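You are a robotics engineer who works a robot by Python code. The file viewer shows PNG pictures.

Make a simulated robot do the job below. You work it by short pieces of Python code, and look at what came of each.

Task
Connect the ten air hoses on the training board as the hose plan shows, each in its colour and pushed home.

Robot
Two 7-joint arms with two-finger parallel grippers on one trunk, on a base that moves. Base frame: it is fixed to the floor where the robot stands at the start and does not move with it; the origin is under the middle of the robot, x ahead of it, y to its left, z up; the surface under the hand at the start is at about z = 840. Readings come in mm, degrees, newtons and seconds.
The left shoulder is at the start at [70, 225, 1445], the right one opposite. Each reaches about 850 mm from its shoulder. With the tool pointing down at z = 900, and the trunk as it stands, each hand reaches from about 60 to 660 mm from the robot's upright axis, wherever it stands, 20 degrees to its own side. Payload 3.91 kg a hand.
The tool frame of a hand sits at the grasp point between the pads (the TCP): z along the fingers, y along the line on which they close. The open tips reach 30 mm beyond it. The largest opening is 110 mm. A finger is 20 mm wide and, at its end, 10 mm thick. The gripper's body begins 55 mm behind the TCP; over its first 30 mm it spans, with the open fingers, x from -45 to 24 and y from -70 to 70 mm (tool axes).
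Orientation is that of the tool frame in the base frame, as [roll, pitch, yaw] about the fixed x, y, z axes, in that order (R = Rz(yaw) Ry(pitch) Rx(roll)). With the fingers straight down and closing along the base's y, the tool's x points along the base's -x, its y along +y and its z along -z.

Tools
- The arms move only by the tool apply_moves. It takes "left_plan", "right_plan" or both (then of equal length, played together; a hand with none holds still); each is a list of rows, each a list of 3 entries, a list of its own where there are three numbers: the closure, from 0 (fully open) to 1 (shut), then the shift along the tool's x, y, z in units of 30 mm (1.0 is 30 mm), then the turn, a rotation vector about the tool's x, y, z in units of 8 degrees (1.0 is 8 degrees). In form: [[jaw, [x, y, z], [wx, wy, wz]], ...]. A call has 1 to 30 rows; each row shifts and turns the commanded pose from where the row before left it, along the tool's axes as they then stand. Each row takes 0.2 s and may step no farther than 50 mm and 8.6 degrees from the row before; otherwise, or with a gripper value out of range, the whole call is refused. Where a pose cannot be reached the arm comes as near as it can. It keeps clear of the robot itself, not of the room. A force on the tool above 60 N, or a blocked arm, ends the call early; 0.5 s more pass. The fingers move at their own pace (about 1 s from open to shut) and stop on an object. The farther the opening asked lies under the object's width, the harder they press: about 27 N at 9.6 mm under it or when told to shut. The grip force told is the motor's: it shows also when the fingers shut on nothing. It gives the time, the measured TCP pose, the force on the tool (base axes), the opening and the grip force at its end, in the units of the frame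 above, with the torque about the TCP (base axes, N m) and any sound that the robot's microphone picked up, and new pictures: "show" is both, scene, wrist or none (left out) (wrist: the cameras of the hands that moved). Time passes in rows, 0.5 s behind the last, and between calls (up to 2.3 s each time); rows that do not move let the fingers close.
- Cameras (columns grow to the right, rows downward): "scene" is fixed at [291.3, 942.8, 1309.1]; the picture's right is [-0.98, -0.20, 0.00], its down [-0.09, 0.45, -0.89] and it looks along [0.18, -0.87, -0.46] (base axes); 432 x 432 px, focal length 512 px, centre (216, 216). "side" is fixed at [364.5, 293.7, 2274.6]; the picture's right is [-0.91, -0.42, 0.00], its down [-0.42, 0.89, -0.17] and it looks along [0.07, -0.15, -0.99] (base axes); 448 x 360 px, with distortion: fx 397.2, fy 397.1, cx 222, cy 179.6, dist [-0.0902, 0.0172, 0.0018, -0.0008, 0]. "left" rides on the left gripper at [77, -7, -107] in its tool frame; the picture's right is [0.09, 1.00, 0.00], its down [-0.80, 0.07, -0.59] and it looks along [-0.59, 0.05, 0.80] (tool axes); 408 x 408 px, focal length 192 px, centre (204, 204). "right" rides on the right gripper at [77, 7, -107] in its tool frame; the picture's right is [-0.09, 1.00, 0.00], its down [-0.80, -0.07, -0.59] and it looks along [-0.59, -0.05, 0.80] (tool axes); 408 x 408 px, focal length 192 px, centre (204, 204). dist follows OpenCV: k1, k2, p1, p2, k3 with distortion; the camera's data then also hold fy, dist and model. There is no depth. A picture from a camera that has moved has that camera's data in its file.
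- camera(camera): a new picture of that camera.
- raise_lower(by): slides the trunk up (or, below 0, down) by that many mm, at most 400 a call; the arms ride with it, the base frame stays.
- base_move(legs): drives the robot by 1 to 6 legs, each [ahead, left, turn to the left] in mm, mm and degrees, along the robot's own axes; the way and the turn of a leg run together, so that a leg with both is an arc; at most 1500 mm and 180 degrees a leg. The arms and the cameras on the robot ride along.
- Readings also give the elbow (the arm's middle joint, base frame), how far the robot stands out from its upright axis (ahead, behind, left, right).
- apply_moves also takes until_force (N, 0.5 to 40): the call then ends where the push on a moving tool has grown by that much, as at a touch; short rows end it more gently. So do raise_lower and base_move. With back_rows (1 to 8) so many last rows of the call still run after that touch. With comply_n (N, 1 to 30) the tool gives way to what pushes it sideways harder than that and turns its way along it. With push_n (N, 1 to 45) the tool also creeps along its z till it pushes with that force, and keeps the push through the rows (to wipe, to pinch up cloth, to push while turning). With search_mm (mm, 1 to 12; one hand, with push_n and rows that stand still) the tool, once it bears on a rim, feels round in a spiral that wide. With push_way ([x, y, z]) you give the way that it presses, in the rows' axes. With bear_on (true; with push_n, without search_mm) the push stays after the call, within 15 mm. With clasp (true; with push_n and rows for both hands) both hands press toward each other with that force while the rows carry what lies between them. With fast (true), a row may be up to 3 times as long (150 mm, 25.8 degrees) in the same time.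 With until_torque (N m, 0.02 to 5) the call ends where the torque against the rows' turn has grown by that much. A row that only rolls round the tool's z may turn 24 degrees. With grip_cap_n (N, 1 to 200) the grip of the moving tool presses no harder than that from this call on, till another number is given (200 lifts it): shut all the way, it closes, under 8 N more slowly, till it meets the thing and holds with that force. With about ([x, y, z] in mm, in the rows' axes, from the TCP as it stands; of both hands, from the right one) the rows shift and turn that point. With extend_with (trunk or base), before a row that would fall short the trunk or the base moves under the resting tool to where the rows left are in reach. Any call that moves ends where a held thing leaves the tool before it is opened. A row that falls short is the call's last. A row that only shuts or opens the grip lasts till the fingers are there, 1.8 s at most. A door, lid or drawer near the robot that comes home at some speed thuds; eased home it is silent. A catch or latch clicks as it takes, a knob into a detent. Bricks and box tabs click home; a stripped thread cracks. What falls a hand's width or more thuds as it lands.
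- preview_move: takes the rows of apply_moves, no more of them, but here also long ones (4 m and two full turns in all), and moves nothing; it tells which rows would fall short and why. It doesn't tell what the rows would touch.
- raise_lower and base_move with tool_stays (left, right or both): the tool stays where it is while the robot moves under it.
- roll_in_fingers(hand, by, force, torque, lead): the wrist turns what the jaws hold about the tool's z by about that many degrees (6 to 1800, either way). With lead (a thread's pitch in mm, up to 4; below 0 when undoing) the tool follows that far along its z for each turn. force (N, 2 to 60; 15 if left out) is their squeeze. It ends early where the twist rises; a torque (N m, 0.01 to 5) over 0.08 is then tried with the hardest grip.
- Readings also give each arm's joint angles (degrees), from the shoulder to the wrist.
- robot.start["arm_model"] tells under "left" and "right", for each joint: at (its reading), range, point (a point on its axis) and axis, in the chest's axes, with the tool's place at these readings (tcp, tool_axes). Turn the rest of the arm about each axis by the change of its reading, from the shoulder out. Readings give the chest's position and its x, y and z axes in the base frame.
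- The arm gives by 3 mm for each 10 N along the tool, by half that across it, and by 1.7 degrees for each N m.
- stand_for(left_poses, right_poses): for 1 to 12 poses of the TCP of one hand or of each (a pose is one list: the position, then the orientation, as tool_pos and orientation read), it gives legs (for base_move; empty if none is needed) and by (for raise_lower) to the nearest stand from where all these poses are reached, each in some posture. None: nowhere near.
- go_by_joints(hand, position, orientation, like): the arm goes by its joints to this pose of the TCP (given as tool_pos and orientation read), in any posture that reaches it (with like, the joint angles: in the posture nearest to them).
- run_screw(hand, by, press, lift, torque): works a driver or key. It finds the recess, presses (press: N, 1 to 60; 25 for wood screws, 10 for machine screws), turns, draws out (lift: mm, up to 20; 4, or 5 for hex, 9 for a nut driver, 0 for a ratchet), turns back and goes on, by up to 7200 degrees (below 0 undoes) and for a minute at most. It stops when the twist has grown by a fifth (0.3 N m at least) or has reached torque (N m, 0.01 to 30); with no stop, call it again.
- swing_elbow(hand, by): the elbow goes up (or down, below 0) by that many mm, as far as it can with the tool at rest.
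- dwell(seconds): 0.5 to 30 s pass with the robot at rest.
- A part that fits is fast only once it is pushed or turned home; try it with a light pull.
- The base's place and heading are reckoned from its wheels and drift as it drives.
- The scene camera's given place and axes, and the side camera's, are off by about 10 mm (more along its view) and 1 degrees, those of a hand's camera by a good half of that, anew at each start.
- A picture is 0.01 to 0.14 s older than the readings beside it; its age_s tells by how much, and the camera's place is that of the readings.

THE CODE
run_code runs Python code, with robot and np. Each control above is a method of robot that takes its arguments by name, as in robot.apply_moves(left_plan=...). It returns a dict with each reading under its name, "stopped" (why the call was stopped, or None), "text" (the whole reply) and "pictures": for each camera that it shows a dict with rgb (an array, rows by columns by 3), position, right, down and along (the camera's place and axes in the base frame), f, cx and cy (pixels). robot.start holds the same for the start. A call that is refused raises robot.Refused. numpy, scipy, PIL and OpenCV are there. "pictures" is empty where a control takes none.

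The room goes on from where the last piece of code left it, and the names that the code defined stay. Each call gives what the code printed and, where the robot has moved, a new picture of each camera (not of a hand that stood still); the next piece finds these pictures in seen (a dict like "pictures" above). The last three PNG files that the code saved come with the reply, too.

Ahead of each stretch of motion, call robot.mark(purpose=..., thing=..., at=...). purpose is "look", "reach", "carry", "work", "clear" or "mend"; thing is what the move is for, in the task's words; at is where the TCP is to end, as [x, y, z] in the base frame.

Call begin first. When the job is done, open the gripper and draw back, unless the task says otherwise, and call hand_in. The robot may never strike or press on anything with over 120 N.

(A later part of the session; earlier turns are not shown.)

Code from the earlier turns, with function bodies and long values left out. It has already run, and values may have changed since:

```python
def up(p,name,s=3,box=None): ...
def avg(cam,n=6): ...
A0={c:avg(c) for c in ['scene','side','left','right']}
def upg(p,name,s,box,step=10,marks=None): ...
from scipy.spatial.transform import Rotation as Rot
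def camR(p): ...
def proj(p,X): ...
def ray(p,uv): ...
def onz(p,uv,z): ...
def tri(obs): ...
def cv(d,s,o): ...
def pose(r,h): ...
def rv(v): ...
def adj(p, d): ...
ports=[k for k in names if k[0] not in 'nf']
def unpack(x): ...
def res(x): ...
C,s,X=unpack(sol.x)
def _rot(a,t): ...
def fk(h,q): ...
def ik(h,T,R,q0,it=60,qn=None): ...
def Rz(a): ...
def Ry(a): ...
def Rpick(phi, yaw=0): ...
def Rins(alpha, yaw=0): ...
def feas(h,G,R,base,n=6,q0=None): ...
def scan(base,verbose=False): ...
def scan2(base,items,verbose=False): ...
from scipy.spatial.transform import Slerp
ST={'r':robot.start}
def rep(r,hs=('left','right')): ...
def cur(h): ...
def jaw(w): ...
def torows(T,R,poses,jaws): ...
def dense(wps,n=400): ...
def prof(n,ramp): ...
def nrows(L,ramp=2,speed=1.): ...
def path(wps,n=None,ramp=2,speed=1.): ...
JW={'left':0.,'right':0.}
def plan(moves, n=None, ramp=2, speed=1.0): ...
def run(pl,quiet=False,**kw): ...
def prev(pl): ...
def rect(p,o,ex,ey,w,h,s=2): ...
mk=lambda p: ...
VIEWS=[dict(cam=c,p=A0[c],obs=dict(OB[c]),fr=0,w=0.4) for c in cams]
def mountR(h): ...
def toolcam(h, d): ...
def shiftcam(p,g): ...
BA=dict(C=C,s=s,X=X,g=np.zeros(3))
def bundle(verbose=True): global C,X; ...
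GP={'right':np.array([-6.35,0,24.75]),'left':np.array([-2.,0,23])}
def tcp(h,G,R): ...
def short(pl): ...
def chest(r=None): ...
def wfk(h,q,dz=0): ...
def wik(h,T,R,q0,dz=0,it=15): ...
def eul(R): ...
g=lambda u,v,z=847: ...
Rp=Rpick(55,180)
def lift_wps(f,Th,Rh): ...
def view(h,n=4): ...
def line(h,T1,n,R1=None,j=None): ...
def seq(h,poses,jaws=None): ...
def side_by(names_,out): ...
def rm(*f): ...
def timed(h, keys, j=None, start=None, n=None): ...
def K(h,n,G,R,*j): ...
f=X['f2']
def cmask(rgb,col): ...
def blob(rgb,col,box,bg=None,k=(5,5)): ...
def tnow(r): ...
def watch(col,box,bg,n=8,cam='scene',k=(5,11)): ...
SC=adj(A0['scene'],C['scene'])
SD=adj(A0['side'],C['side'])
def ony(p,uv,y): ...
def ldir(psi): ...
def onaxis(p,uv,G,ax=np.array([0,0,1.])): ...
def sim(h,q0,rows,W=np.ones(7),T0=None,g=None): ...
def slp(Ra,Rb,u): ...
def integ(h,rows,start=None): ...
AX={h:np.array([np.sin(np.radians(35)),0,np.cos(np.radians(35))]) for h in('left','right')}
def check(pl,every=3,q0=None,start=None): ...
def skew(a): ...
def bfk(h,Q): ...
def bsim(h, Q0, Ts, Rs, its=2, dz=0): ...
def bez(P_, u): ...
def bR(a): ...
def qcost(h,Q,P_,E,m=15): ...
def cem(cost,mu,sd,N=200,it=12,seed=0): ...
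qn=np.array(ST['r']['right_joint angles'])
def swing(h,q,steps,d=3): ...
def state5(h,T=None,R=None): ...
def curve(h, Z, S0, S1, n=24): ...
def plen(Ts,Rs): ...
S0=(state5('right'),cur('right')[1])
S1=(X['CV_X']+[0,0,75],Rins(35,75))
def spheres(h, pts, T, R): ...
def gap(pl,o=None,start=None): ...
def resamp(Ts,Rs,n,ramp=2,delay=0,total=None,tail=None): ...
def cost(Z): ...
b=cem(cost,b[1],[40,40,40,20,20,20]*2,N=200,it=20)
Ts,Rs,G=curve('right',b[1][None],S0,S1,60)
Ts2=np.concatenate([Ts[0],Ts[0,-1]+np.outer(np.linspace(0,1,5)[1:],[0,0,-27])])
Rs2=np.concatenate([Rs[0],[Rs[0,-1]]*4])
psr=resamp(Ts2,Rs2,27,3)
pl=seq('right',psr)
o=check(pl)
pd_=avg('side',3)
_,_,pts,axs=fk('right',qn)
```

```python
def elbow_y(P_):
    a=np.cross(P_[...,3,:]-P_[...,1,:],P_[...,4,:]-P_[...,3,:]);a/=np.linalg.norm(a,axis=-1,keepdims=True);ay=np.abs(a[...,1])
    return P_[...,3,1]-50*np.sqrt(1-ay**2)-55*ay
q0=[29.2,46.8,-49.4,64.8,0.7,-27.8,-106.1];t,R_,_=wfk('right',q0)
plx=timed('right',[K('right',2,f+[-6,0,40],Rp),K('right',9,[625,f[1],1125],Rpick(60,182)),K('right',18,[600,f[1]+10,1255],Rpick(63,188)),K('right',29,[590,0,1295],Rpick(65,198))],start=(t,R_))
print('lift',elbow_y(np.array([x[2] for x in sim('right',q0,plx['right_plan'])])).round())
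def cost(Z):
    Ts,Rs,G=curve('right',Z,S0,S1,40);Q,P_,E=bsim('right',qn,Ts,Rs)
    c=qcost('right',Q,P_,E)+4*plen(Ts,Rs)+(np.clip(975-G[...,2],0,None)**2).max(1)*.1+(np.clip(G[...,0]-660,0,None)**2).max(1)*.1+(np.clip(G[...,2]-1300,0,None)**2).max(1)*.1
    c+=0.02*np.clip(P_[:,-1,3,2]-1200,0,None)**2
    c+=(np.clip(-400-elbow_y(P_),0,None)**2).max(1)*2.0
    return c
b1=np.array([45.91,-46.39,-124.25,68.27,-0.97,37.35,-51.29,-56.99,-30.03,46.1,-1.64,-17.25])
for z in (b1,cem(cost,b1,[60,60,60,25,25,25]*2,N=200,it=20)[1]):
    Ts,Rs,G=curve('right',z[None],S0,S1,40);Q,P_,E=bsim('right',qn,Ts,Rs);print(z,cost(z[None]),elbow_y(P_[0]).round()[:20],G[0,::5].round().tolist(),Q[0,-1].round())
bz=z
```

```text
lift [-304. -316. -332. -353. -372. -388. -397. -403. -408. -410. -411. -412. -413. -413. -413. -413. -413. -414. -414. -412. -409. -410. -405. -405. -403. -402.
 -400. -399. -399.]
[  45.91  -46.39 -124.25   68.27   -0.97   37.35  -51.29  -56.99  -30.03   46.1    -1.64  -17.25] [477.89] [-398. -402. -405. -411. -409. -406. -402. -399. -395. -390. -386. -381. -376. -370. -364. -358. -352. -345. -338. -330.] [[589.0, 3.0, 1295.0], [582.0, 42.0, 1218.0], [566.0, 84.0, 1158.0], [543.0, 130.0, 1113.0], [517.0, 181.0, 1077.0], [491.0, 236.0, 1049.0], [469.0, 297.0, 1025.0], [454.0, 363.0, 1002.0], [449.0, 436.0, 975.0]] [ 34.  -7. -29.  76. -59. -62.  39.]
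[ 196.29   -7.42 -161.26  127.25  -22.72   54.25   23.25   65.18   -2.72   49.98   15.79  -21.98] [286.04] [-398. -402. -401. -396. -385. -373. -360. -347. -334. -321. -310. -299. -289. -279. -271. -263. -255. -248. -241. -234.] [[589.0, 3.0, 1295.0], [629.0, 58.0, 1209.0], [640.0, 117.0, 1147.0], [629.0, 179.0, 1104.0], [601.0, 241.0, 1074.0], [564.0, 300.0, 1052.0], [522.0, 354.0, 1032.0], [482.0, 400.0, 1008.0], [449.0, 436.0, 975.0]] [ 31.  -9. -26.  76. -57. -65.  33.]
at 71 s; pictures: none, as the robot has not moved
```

```python
Ts,Rs,G=curve('right',bz[None],S0,S1,60)
Ts2=np.concatenate([Ts[0],Ts[0,-1]+np.outer(np.linspace(0,1,5)[1:],[0,0,-27])]);Rs2=np.concatenate([Rs[0],[Rs[0,-1]]*4])
psr=resamp(Ts2,Rs2,29,3);pl=seq('right',psr)
print([ (p[0]+p[1]@GP['right']).round().tolist() for p in psr[::3]])
pl.update(timed('left',[K('left',3,[520,5,960],Rins(35,-40)),K('left',9,[490,190,1000],Rins(35,-30)),K('left',16,[440,400,1005],Rins(35,-20)),K('left',26,[345,610,985],Rins(35,-12))],n=29))
o=check(pl);print(gap(pl,o),elbow_y(np.array([x[2] for x in o['right']])).min());pv=short(pl);print(pv)
```

```text
[[591.0, 5.0, 1292.0], [607.0, 22.0, 1260.0], [626.0, 51.0, 1217.0], [638.0, 89.0, 1174.0], [638.0, 140.0, 1129.0], [619.0, 206.0, 1090.0], [581.0, 274.0, 1061.0], [536.0, 337.0, 1038.0], [486.0, 395.0, 1011.0], [449.0, 436.0, 960.0]]
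right end q [ 29.  -8. -28.  76. -50. -63.  28.] min margin [ 66.  13. 119.  12.  26.  48. 101.] err 0.0 elbow y min -351 z min 1039 end elbow [ 243.   25. 1063.]
left end q [ 29.  81. -42. 106. -46.  -2.  74.] min margin [95.  7. 70. 34. 17. 74. 83.] err 0.0 elbow y min 334 z min 1153 end elbow [-101.  637. 1271.]
hose span (of 325) [316, 269, 229, 210, 216, 231, 248, 261, 264, 271, 277, 274, 253, 209, 206]
[145, 133, 120, 113, 115, 128, 149, 167, 178, 192, 206, 220, 232, 240, 244, 243, 239, 237, 237, 237, 237, 236, 231, 223, 208, 183, 156, 150, 152] -411.4715011726771
(29, 'every row is in reach')
at 71 s; pictures: scene, side
```

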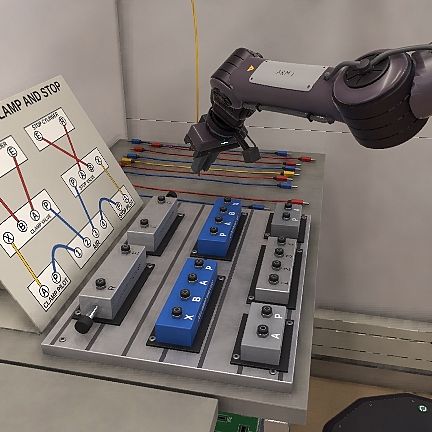

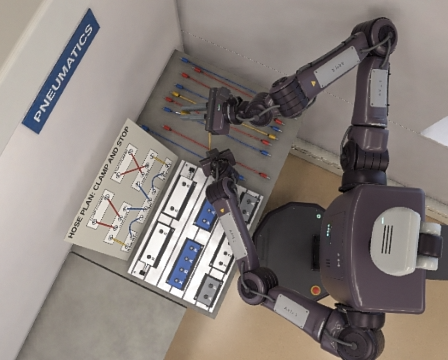

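```python
robot.mark(purpose='carry',thing='yellow hose',at=list(psr[-1][0]))
r=run(pl)
ps_=avg('scene',3);p,pa=view('right');pL,paL=view('left')
upg(ps_,'a.png',4,(60,130,360,400));upg(p,'b.png',4,(0,0,408,260),marks=mk(pa));upg(pL,'c.png',4,(0,0,408,260),marks=mk(paL))
```

```text
t 77.5 stopped None chest [-29.7, 118.2, 1314.5]
right pos=[444.0, 416.6, 968.9] orient=[179.9, 35.1, -105.2] force=[0.8, 0.1, -0.3] torque=[0.02, -0.04, 0.01] width=12.6 force=26.6 joint =[30.4, -5.8, -29.5, 76.5, -53.8, -60.6, 33.5] elbow=[252.5, 22.2, 1065.4]
left pos=[329.1, 612.9, 1005.8] orient=[179.6, 35.0, 167.9] force=[-0.6, 0.3, -1.0] torque=[0.02, 0.01, 0.02] width=12.7 force=26.6 joint =[27.6, 81.4, -39.5, 107.7, -46.6, -3.5, 75.3] elbow=[-105.6, 640.4, 1272.6]
  | left joints allow a turn about the tool's z of: [250.0, -100.0]
  | right joints allow a turn about the tool's z of: [10.0, -300.0]
at 78 s; pictures: scene, right, left, side, a.png, b.png, c.png
```

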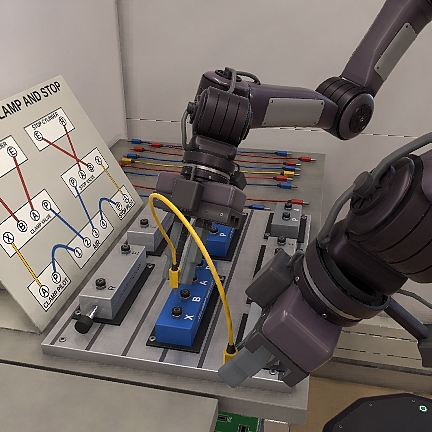

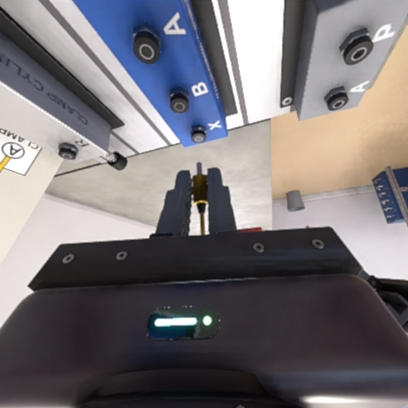

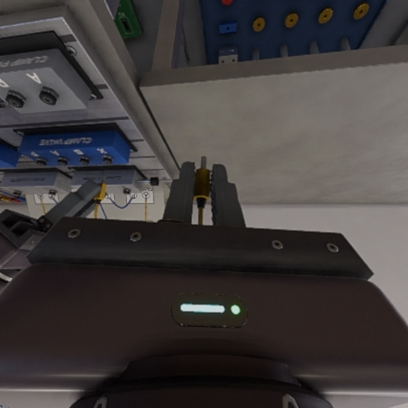

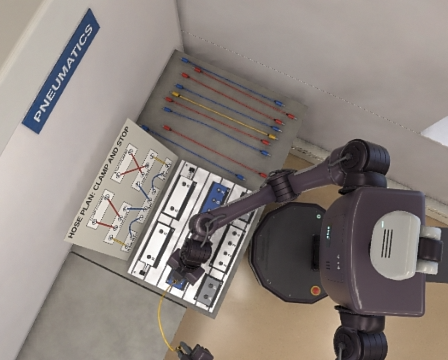

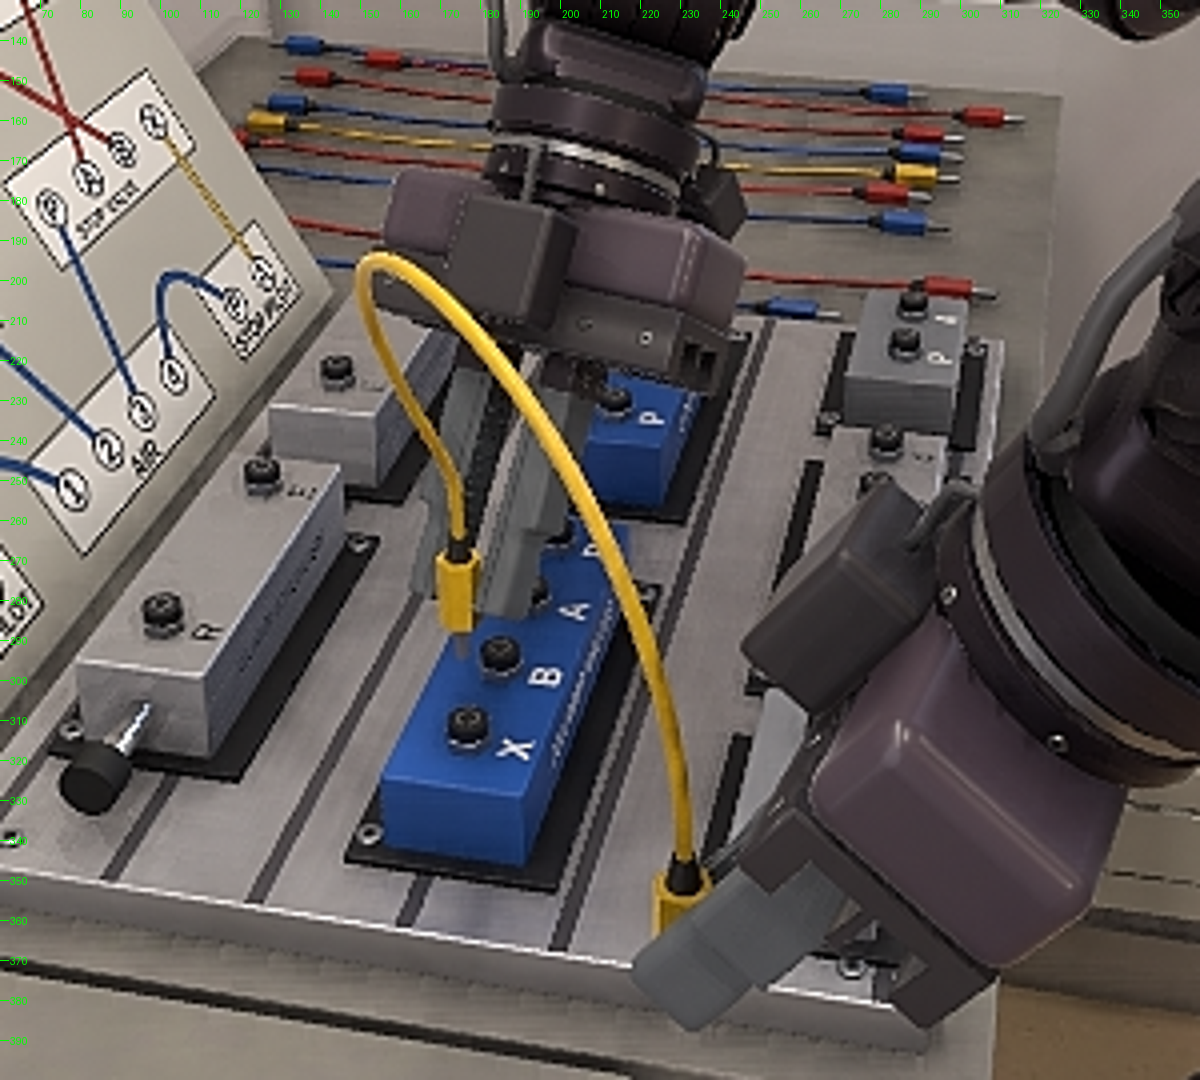

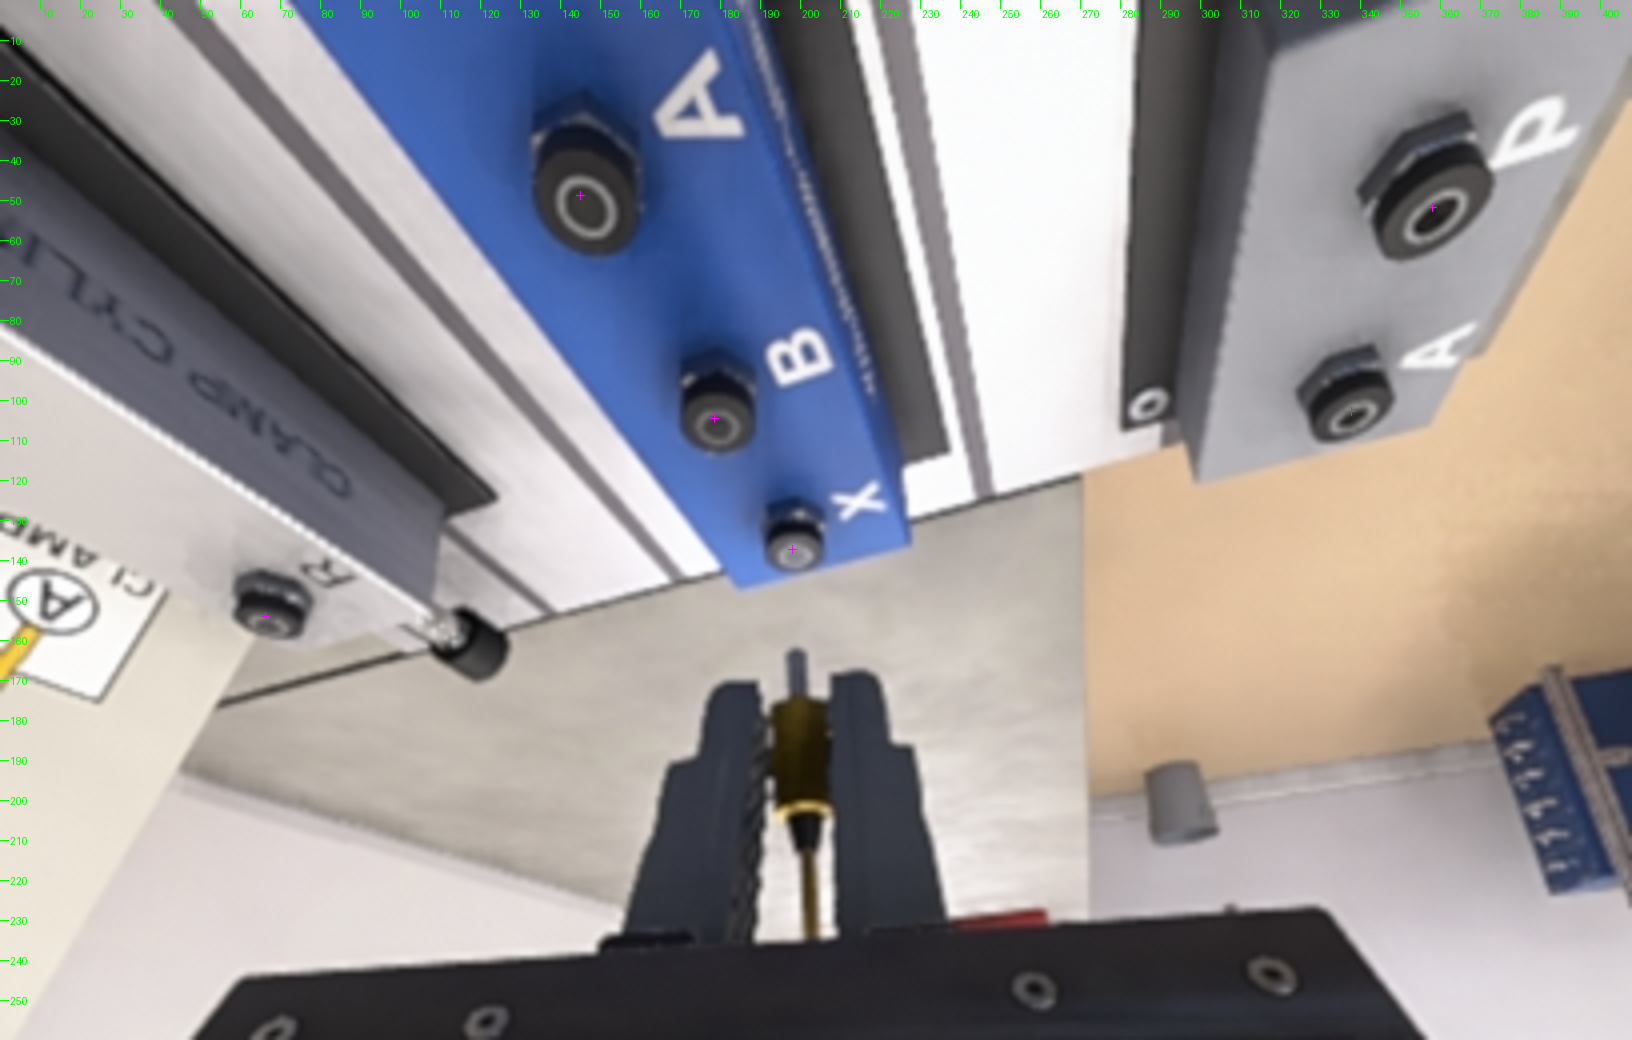

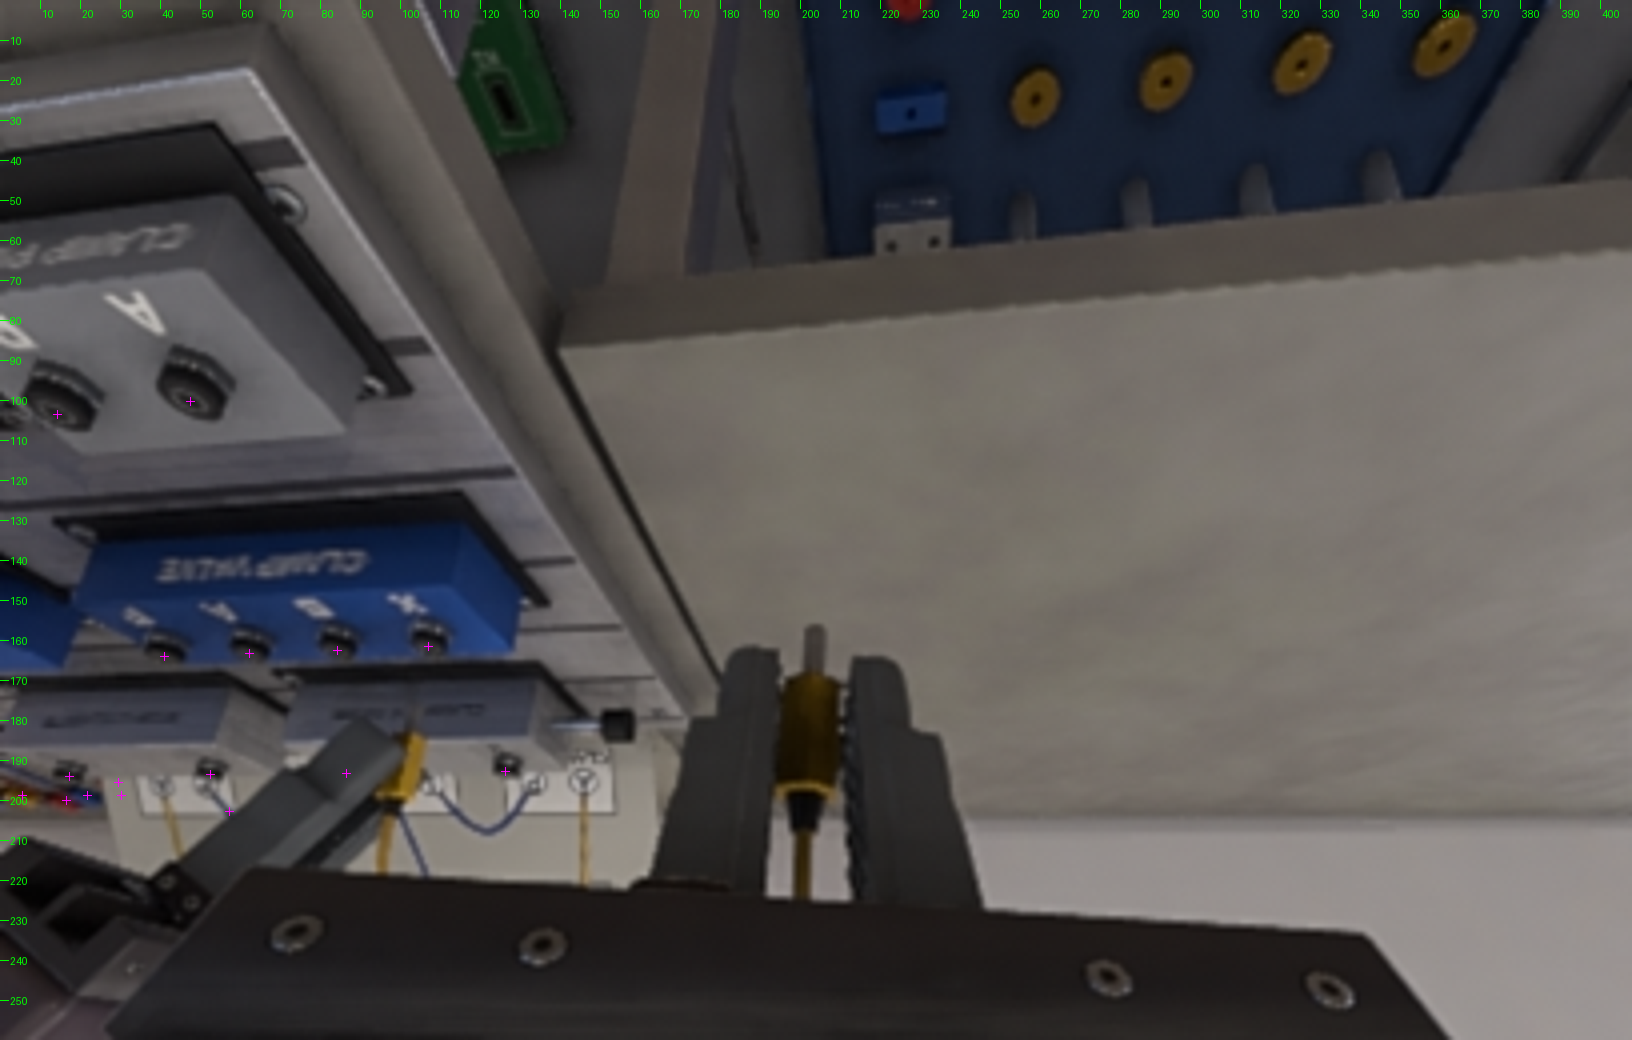

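```python
def plugpts(h,T=None,R=None):
    if T is None: T,R=cur(h)
    return np.array([T+R@(GP[h]+AX[h]*s_) for s_ in (25,11,0,-11,-19)])
PP=plugpts('right');PL=plugpts('left')
def crops(items,out,s=14,half=(18,32)):
    fs=[]
    for i,(p_,pa_,Q) in enumerate(items):
        uv=proj(pa_,Q);c=((uv.min(0)+uv.max(0))/2).round().astype(int);box=(c[0]-half[0],c[1]-half[1],c[0]+half[0],c[1]+half[1])
        upg(p_,f't{i}.png',s,box,step=5,marks=uv);fs.append(f't{i}.png')
    side_by(fs,out);rm(*fs)
Q=np.vstack([PP,X['CV_X']])
crops([(ps_,SC,Q),(p,pa,Q),(pL,paL,Q)],'a.png',s=13,half=(18,42))
upg(p,'b.png',10,(120,15,230,150),marks=mk(pa));upg(p,'c.png',10,(310,20,385,120),marks=mk(pa))
for h,pp in(('right',p),('left',pL)):
    T,R=cur(h);print(R.T@(pp['position']-T))
```

```text
[  78.11    5.89 -107.08]
[  77.76   -7.96 -106.14]
at 78 s; pictures: a.png, b.png, c.png
```

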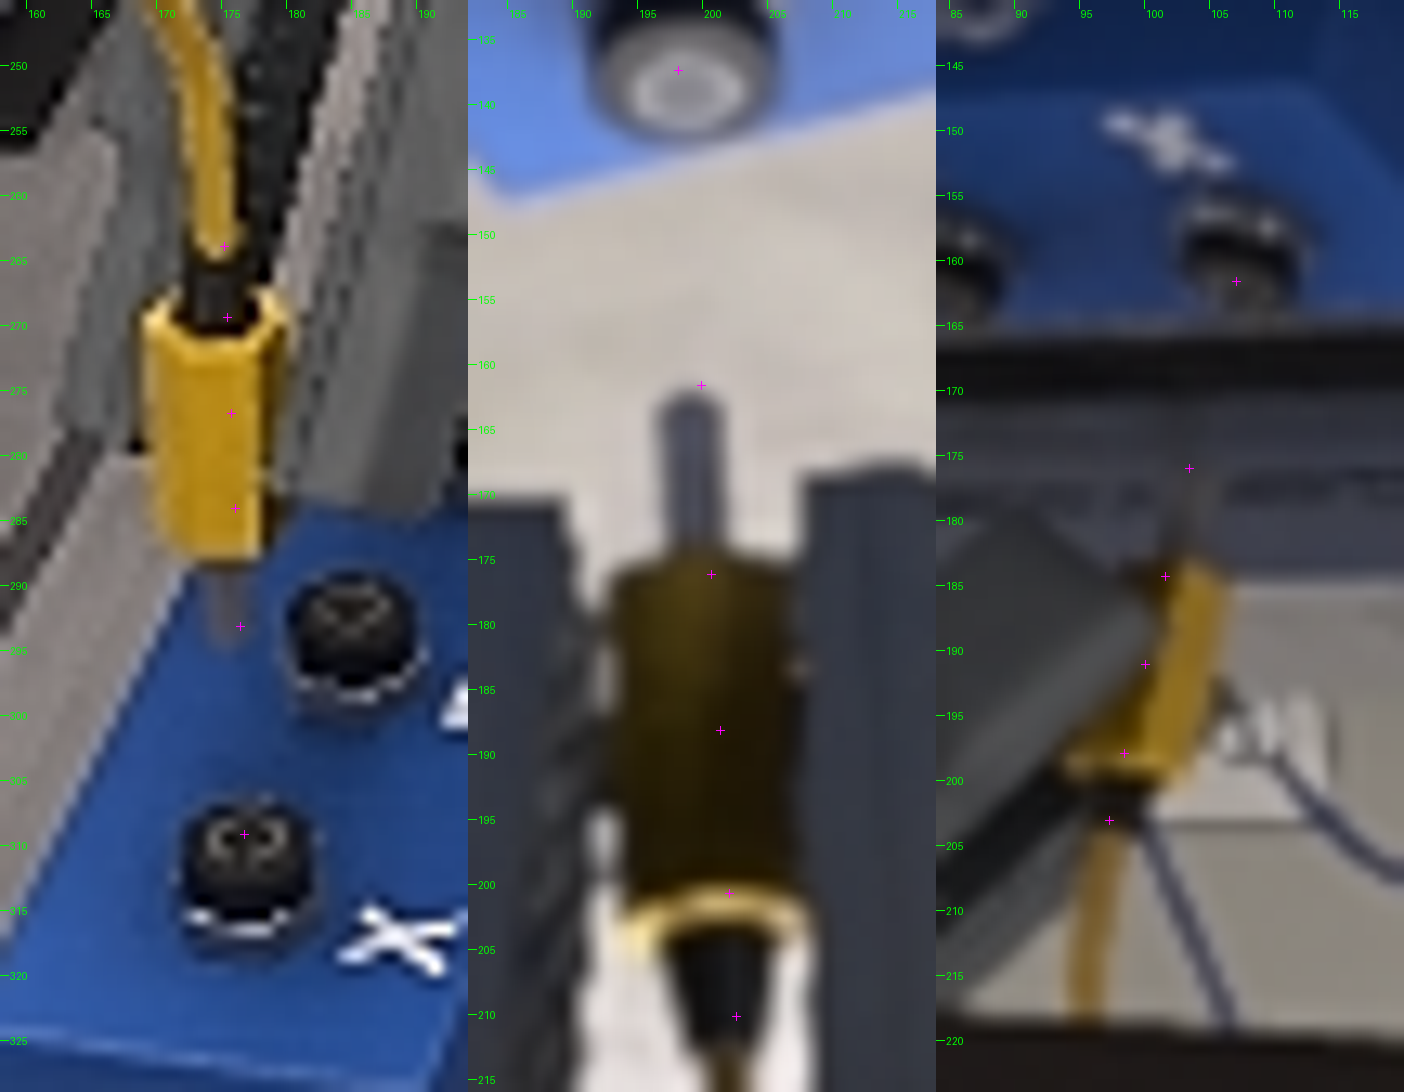

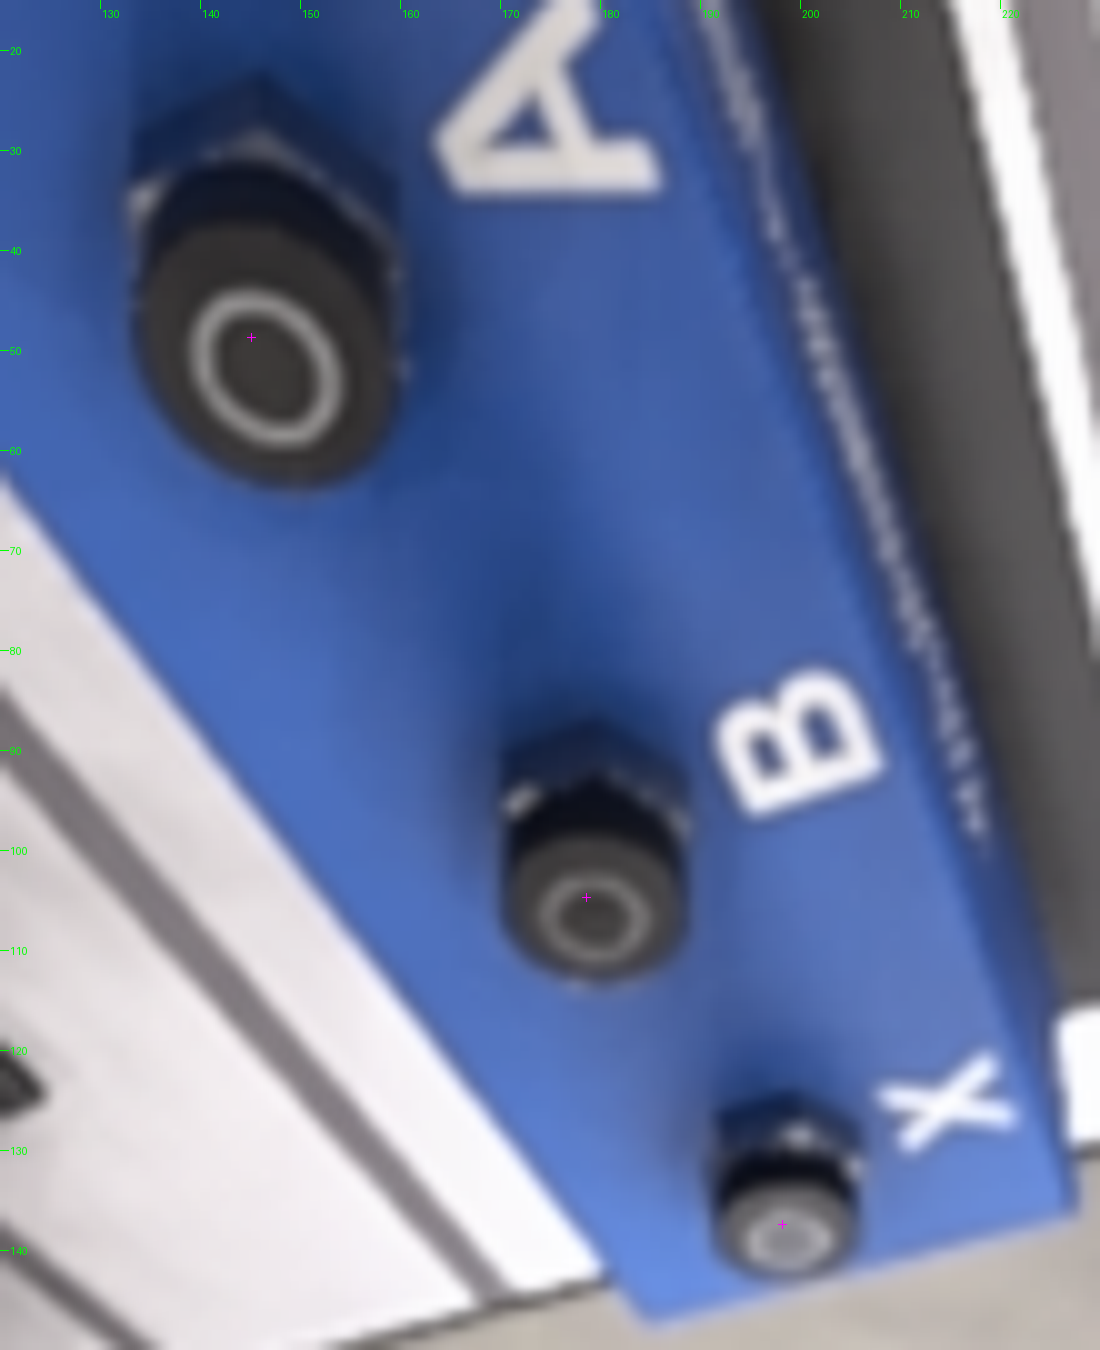

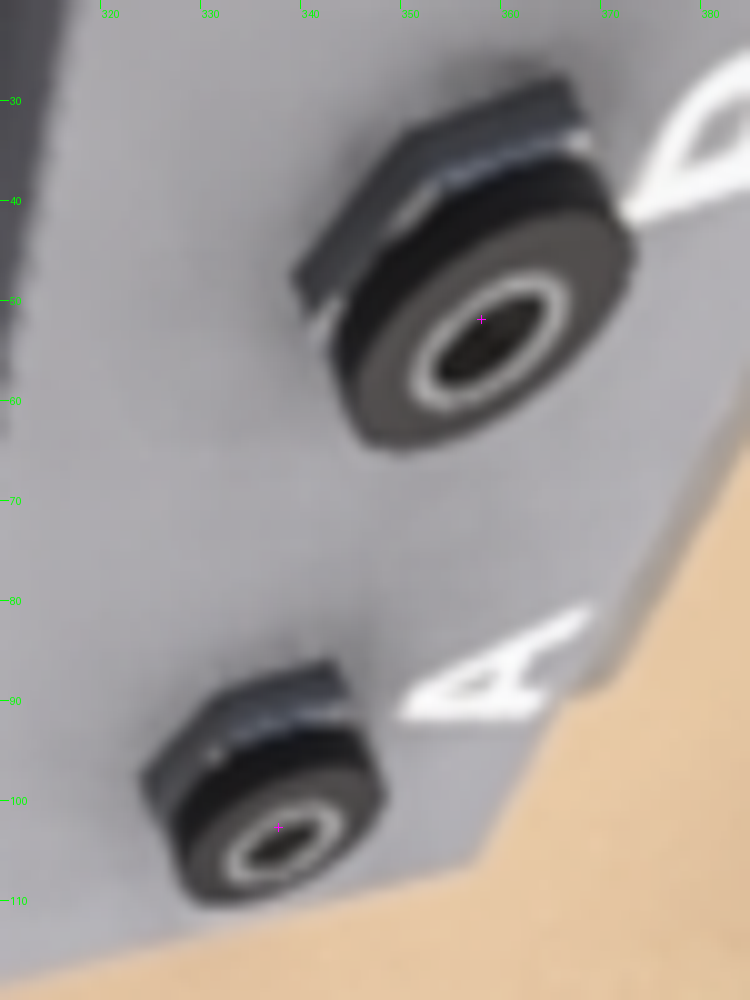

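```python
VIEWS.append(dict(cam='right',p=p,fr=1,w=0.3,obs={k:np.array(v) for k,v in dict(CV_X=(198.9,138.9),CV_B=(179.4,106.7),CV_A=(146.6,51.6),CP_P=(359.0,54.0),CP_A=(338.2,104.4),CC_R=(66.5,154.8)).items()}))
VIEWS.append(dict(cam='left',p=pL,fr=1,w=0.6,obs={k:np.array(v) for k,v in dict(CP_A=(47.2,99.6),CP_P=(13.8,102.7),CV_X=(107,161.8),CV_B=(84.3,162.4),CC_R=(126.5,192.6)).items()}))
ZP=[846,1.0]
bundle();SC=adj(A0['scene'],C['scene']);SD=adj(A0['side'],C['side'])
par=adj(adj(p,C['right']),BA['N'][len(VIEWS)-2]);paL=adj(adj(pL,C['left']),BA['N'][len(VIEWS)-1])
tip=tri([(SC,(175.4,293.6)),(par,(199.0,162.8)),(par,(199.0,162.8))]);back=tri([(SC,(174.6,269.3)),(par,(200.9,203.7)),(paL,(98.3,199.0))])
T,R=cur('right');print('tip',tip,'back',back,'port',X['CV_X'],'model',plugpts('right')[[0,3]]);print(proj(paL,tip),R.T@(tip-T),R.T@(back-T),np.linalg.norm(tip-back))
tc=toolcam('right',C['right']);Rt=camR(par)@camR(tc).T;Tt=par['position']-Rt@tc['position'];print('tool from camera',Tt,T,Rt.T@(tip-Tt),Rt.T@(back-Tt))
for k in ports: print(k,X[k].round(1),end='; ')
```

```text
0 scene rms 0.18 max SC_R 0.52 
1 side rms 0.13 max SP_P 0.33 
2 left rms 0.2 max f3 0.42 [ 0.07  0.28 -0.28 -0.02  0.11 -0.01]
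3 right rms 0.23 max n3 0.62 [-0.25 -0.22  0.17  0.02 -0.05  0.12]
4 left rms 0.2 max CC_R 0.56 [-0.19 -0.23 -0.37  0.05 -0.08  0.02]
5 right rms 0.16 max n0 0.4 [ 0.42  0.44  0.03 -0.06  0.07  0.01]
6 left rms 0.19 max CC_E 0.41 [ 0.54  0.1  -0.65  0.03  0.04 -0.02]
7 right rms 0.17 max f3 0.4 [ 0.07 -0.31  0.12  0.05  0.   -0.04]
8 left rms 0.12 max CC_E 0.24 [-0.56 -0.32  0.23 -0.03 -0.09  0.01]
9 right rms 0.16 max f4 0.37 [-0.43  0.02  0.18 -0.01 -0.06 -0.02]
10 right rms 0.26 max f4 0.46 [ 0.31 -0.01 -0.4   0.01  0.04  0.01]
11 right rms 0.07 max CC_R 0.13 [-0.11 -0.62 -0.06  0.03  0.03 -0.03]
12 left rms 0.15 max CV_X 0.28 [ 0.    0.1   0.12 -0.01  0.   -0.01]
left screws [ 0.3 -0.1 -0.1 -0.1 -0.2  0.1 -0.   0.1] tips [ 0.8 -0.  -0.5 -0.1  1.4  0.5 -1.3  0.2]
right screws [-0.   0.7  0.2  0.4  0.2 -0.5  0.2 -0.4] tips [-1.  -0.1 -0.2  0.3  0.9  0.3 -1.   0.7]
cost 96.32049666591533 g [ 0.68 -1.22 -0.38] s [ 45.21  24.82 -63.65]
scene [  0.7   -0.45 -10.13  -0.    -0.13  -0.13]
side [ -0.25  -6.22 -12.74   0.45   0.91   0.44]
left [ 1.09  4.36 -0.4  -0.44 -0.17  0.2 ]
right [ 3.32  0.06 -2.29 -0.46  0.12  0.28]
tip [450.16 436.08 925.21] back [449.96 435.49 962.89] port [449.1  436.18 900.63] model [[449.03 435.43 925.79]
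 [449.07 435.36 961.79]]
[[104.36 175.88]] [ 8.42 -0.92 47.48] [-12.74  -0.83  16.3 ] 37.68164116204382
tool from camera [444.58 415.22 968.06] [444.  416.6 968.9] [ 6.93  0.01 47.48] [-14.2    0.11  16.28]
A1 [334.7 321.3 892.3]; A2 [334.5 283.2 892.4]; A3 [334.2 245.1 892.4]; A4 [333.9 207.  892.4]; CC_E [568.5 306.8 905.6]; CC_R [568.7 402.6 905.5]; CP_A [335.  444.9 896.9]; CP_P [334.9 404.6 896.9]; CV_A [448.8 355.9 900.7]; CV_B [448.9 396.1 900.6]; CV_P [448.6 315.7 900.7]; CV_X [449.1 436.2 900.6]; SC_E [567.8 219.3 905.6]; SC_R [567.3 123.9 905.5]; SP_A [333.3  84.4 897. ]; SP_P [333.3 124.8 896.9]; SV_A [447.7 172.3 900.6]; SV_B [447.4 132.3 900.6]; SV_P [448.1 212.4 900.7]; SV_X [447.2  92.2 900.5];
at 78 s; pictures: none, as the robot has not moved
```

```python
T,R=cur('right');d=X['CV_X']-tip;Tm=T+d   # TCP with the tip at the mouth
print(Tm)
robot.mark(purpose='work',thing='yellow hose',at=list(Tm-[0,0,14]))
ps=[(Tm+[0,0,z],R) for z in (19,14,9,5,2,0,-2,-4,-6,-8,-10,-12,-14,-16)]
r=run(seq('right',ps),until_force=6)
print('depth',Tm-cur('right')[0])
ps_=avg('scene',2);p,pa=view('right',3);pL,paL=view('left',3)
Q=np.vstack([plugpts('right'),X['CV_X']]);crops([(ps_,SC,Q),(p,pa,Q),(pL,paL,Q)],'a.png',s=13,half=(18,36))
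```

```text
[442.94 416.7  944.32]
t 80.8 stopped stopped in row 13 (right hand): the force on the tool changed by as much as was asked; the commanded pose now lies on the row's line, as far along as the tool got chest [-29.9, 118.1, 1314.5]
right pos=[444.8, 416.8, 935.2] orient=[-179.9, 35.5, -105.1] force=[0.8, -0.1, -0.1] torque=[-0.02, -0.04, -0.01] width=12.6 force=27.8 joint =[29.3, -3.2, -33.9, 74.4, -46.7, -55.4, 29.8] elbow=[253.6, 6.3, 1061.5]
  | right joints allow a turn about the tool's z of: [20.0, -300.0]
  | stopped in row 13 (right hand): the force on the tool changed by as much as was asked; the commanded pose now lies on the row's line, as far along as the tool got
depth [-1.86 -0.1   9.12]
at 81 s; pictures: scene, right, side, a.png
```

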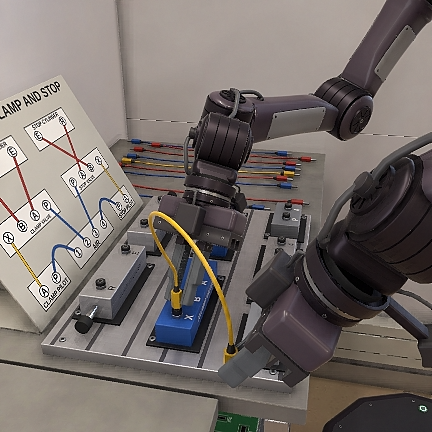

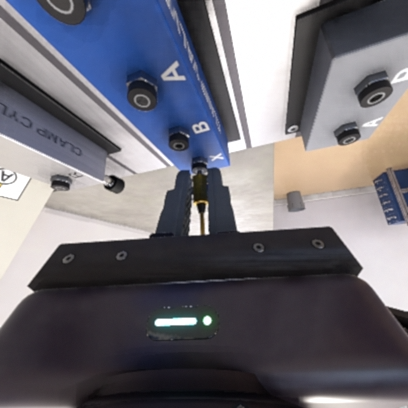

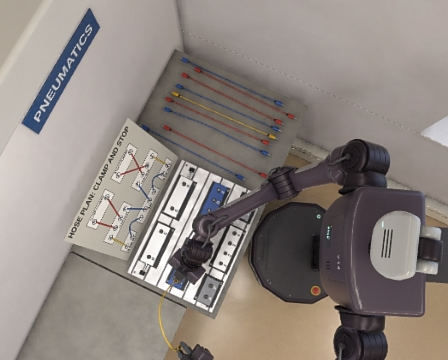

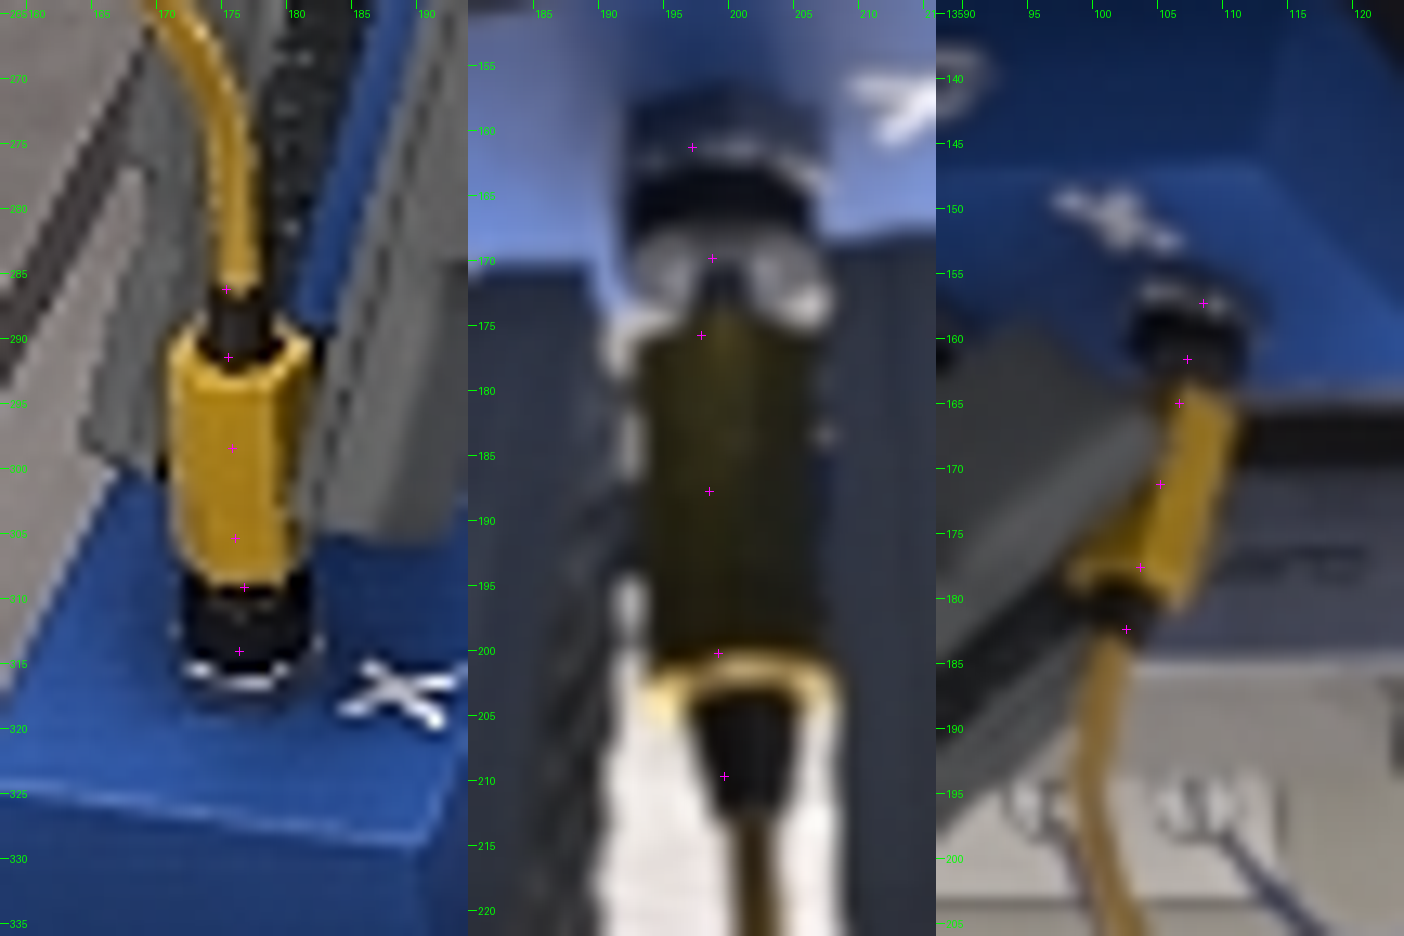

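```python
def still(h,n,j=None): return {h+'_plan':[[JW[h] if j is None else j,[0,0,0],[0,0,0]]]*n}
T,R=cur('right')
r=run(still('right',5),push_n=20,push_way=[float(v) for v in R.T@np.array([0,0,-1.])])
print('depth',Tm-cur('right')[0])
ps_=avg('scene',2);p,pa=view('right',3);pL,paL=view('left',3)
Q=np.vstack([plugpts('right'),X['CV_X']]);crops([(ps_,SC,Q),(p,pa,Q),(pL,paL,Q)],'a.png',s=13,half=(18,36))
```

```text
t 82.0 stopped None chest [-31.4, 116.5, 1315.1]
right pos=[443.6, 415.5, 929.4] orient=[-179.9, 36.1, -104.9] force=[0.3, -2.7, 15.3] torque=[0.19, -0.04, -0.01] width=12.6 force=27.0 joint =[29.4, -2.8, -34.5, 73.2, -45.5, -53.6, 28.6] elbow=[254.3, 2.5, 1066.5]
  | right joints allow a turn about the tool's z of: [20.0, -300.0]
  | heard: snap
depth [-0.66  1.2  14.92]
at 82 s; pictures: scene, right, side, a.png
```

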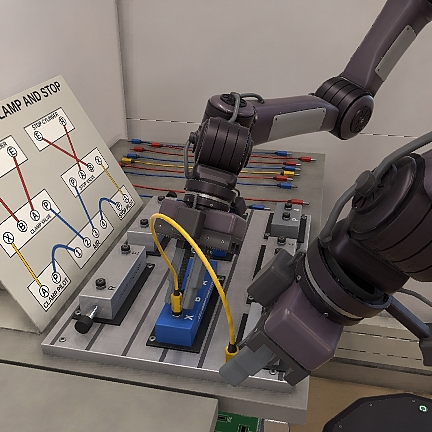

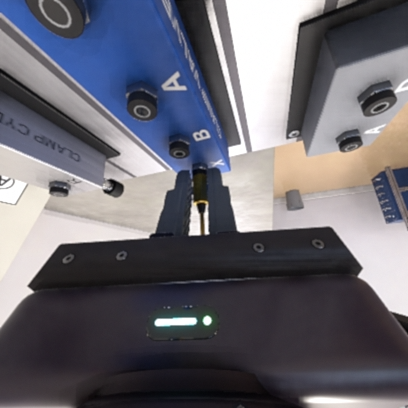

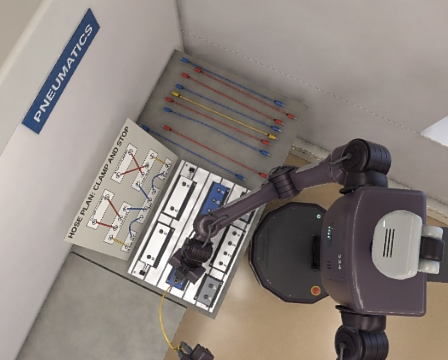

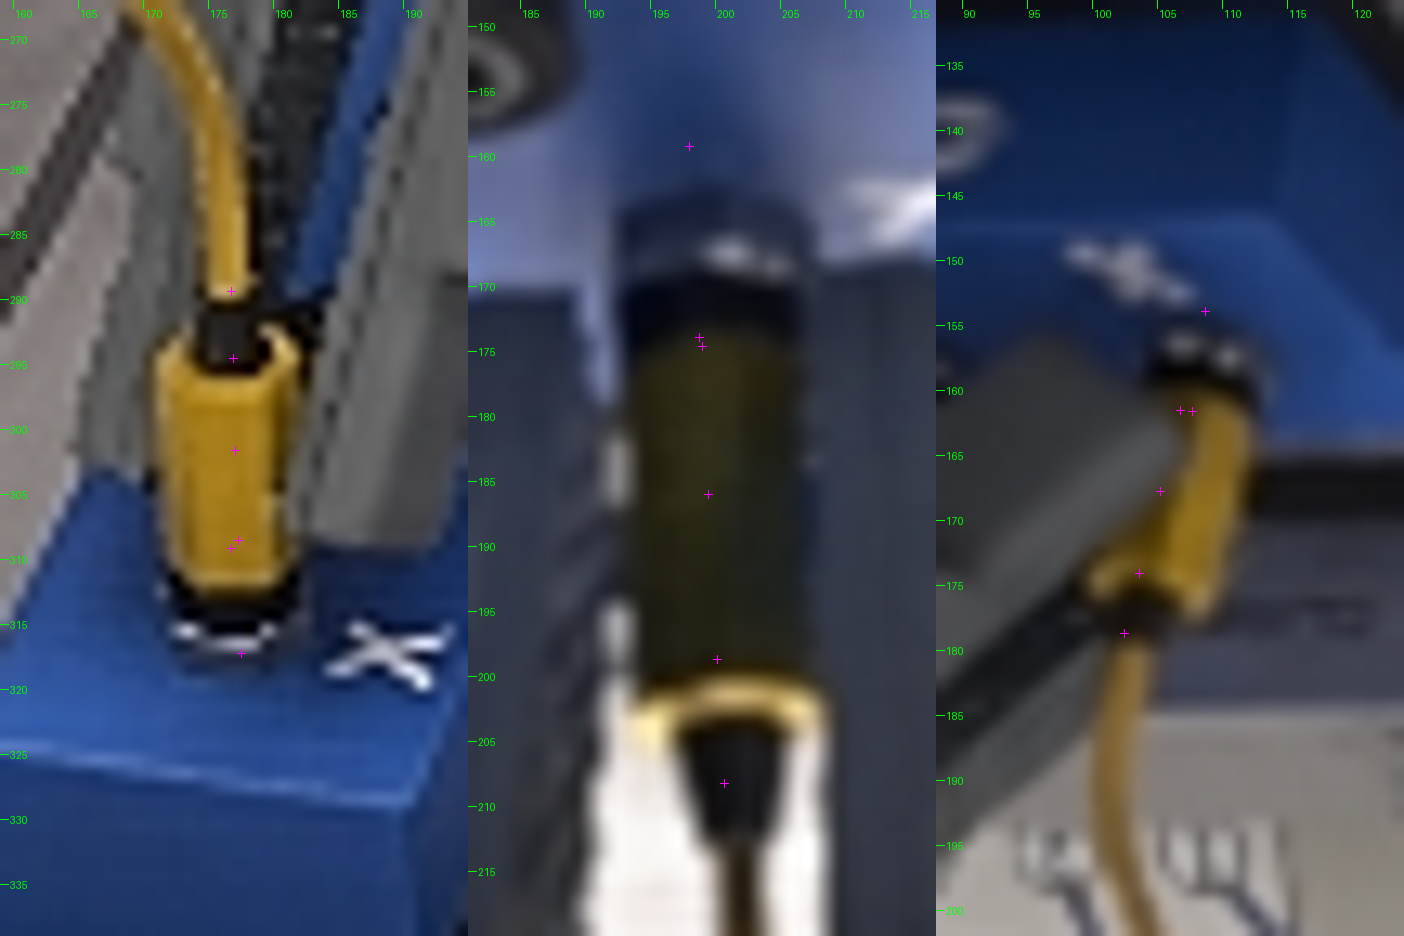

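```python
T,R=cur('right');Tseat=T.copy()
r=run(seq('right',[(T+[0,0,z],R) for z in (2.5,4.2,5.2,5.2,5.2)]))
print(cur('right')[0]-Tseat)
```

```text
t 83.1 stopped None chest [-29.1, 117.5, 1315.0]
right pos=[443.6, 415.9, 929.6] orient=[180.0, 35.4, -105.0] force=[0.7, 0.1, 6.2] torque=[0.15, -0.07, -0.03] width=12.6 force=26.6 joint =[29.4, -3.0, -34.3, 73.4, -46.0, -54.6, 29.1] elbow=[252.3, 5.7, 1061.2]
  | right joints allow a turn about the tool's z of: [20.0, -300.0]
[0.  0.4 0.2]
at 83 s; pictures: scene, side
```

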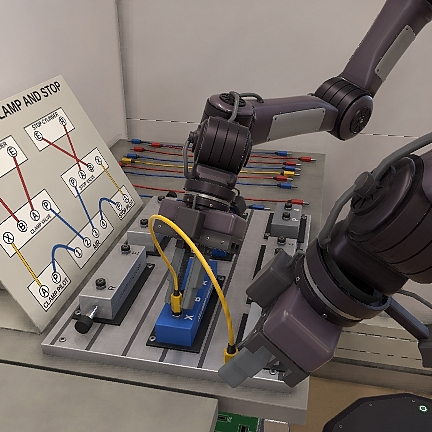

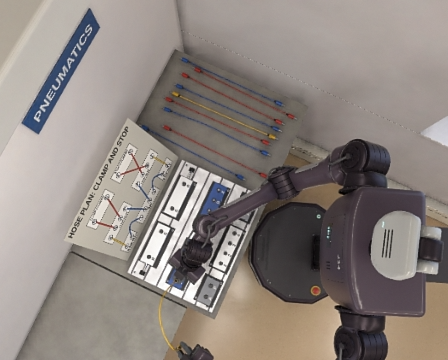

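```python
T,R=cur('right')
r=run(seq('right',[(T+[0,0,z],R) for z in (1.5,3,4.5,5.5,6.5)]),until_force=10)
print(cur('right')[0]-Tseat)
```

```text
t 84.3 stopped None chest [-28.8, 118.0, 1313.9]
right pos=[443.6, 417.1, 929.2] orient=[-179.9, 35.1, -105.0] force=[3.3, 3.7, 0.3] torque=[0.09, -0.09, -0.09] width=12.6 force=27.2 joint =[29.4, -3.1, -34.2, 73.6, -46.3, -55.0, 29.3] elbow=[252.3, 5.7, 1061.2]
  | right joints allow a turn about the tool's z of: [20.0, -300.0]
[ 0.   1.6 -0.2]
at 84 s; pictures: scene, side
```

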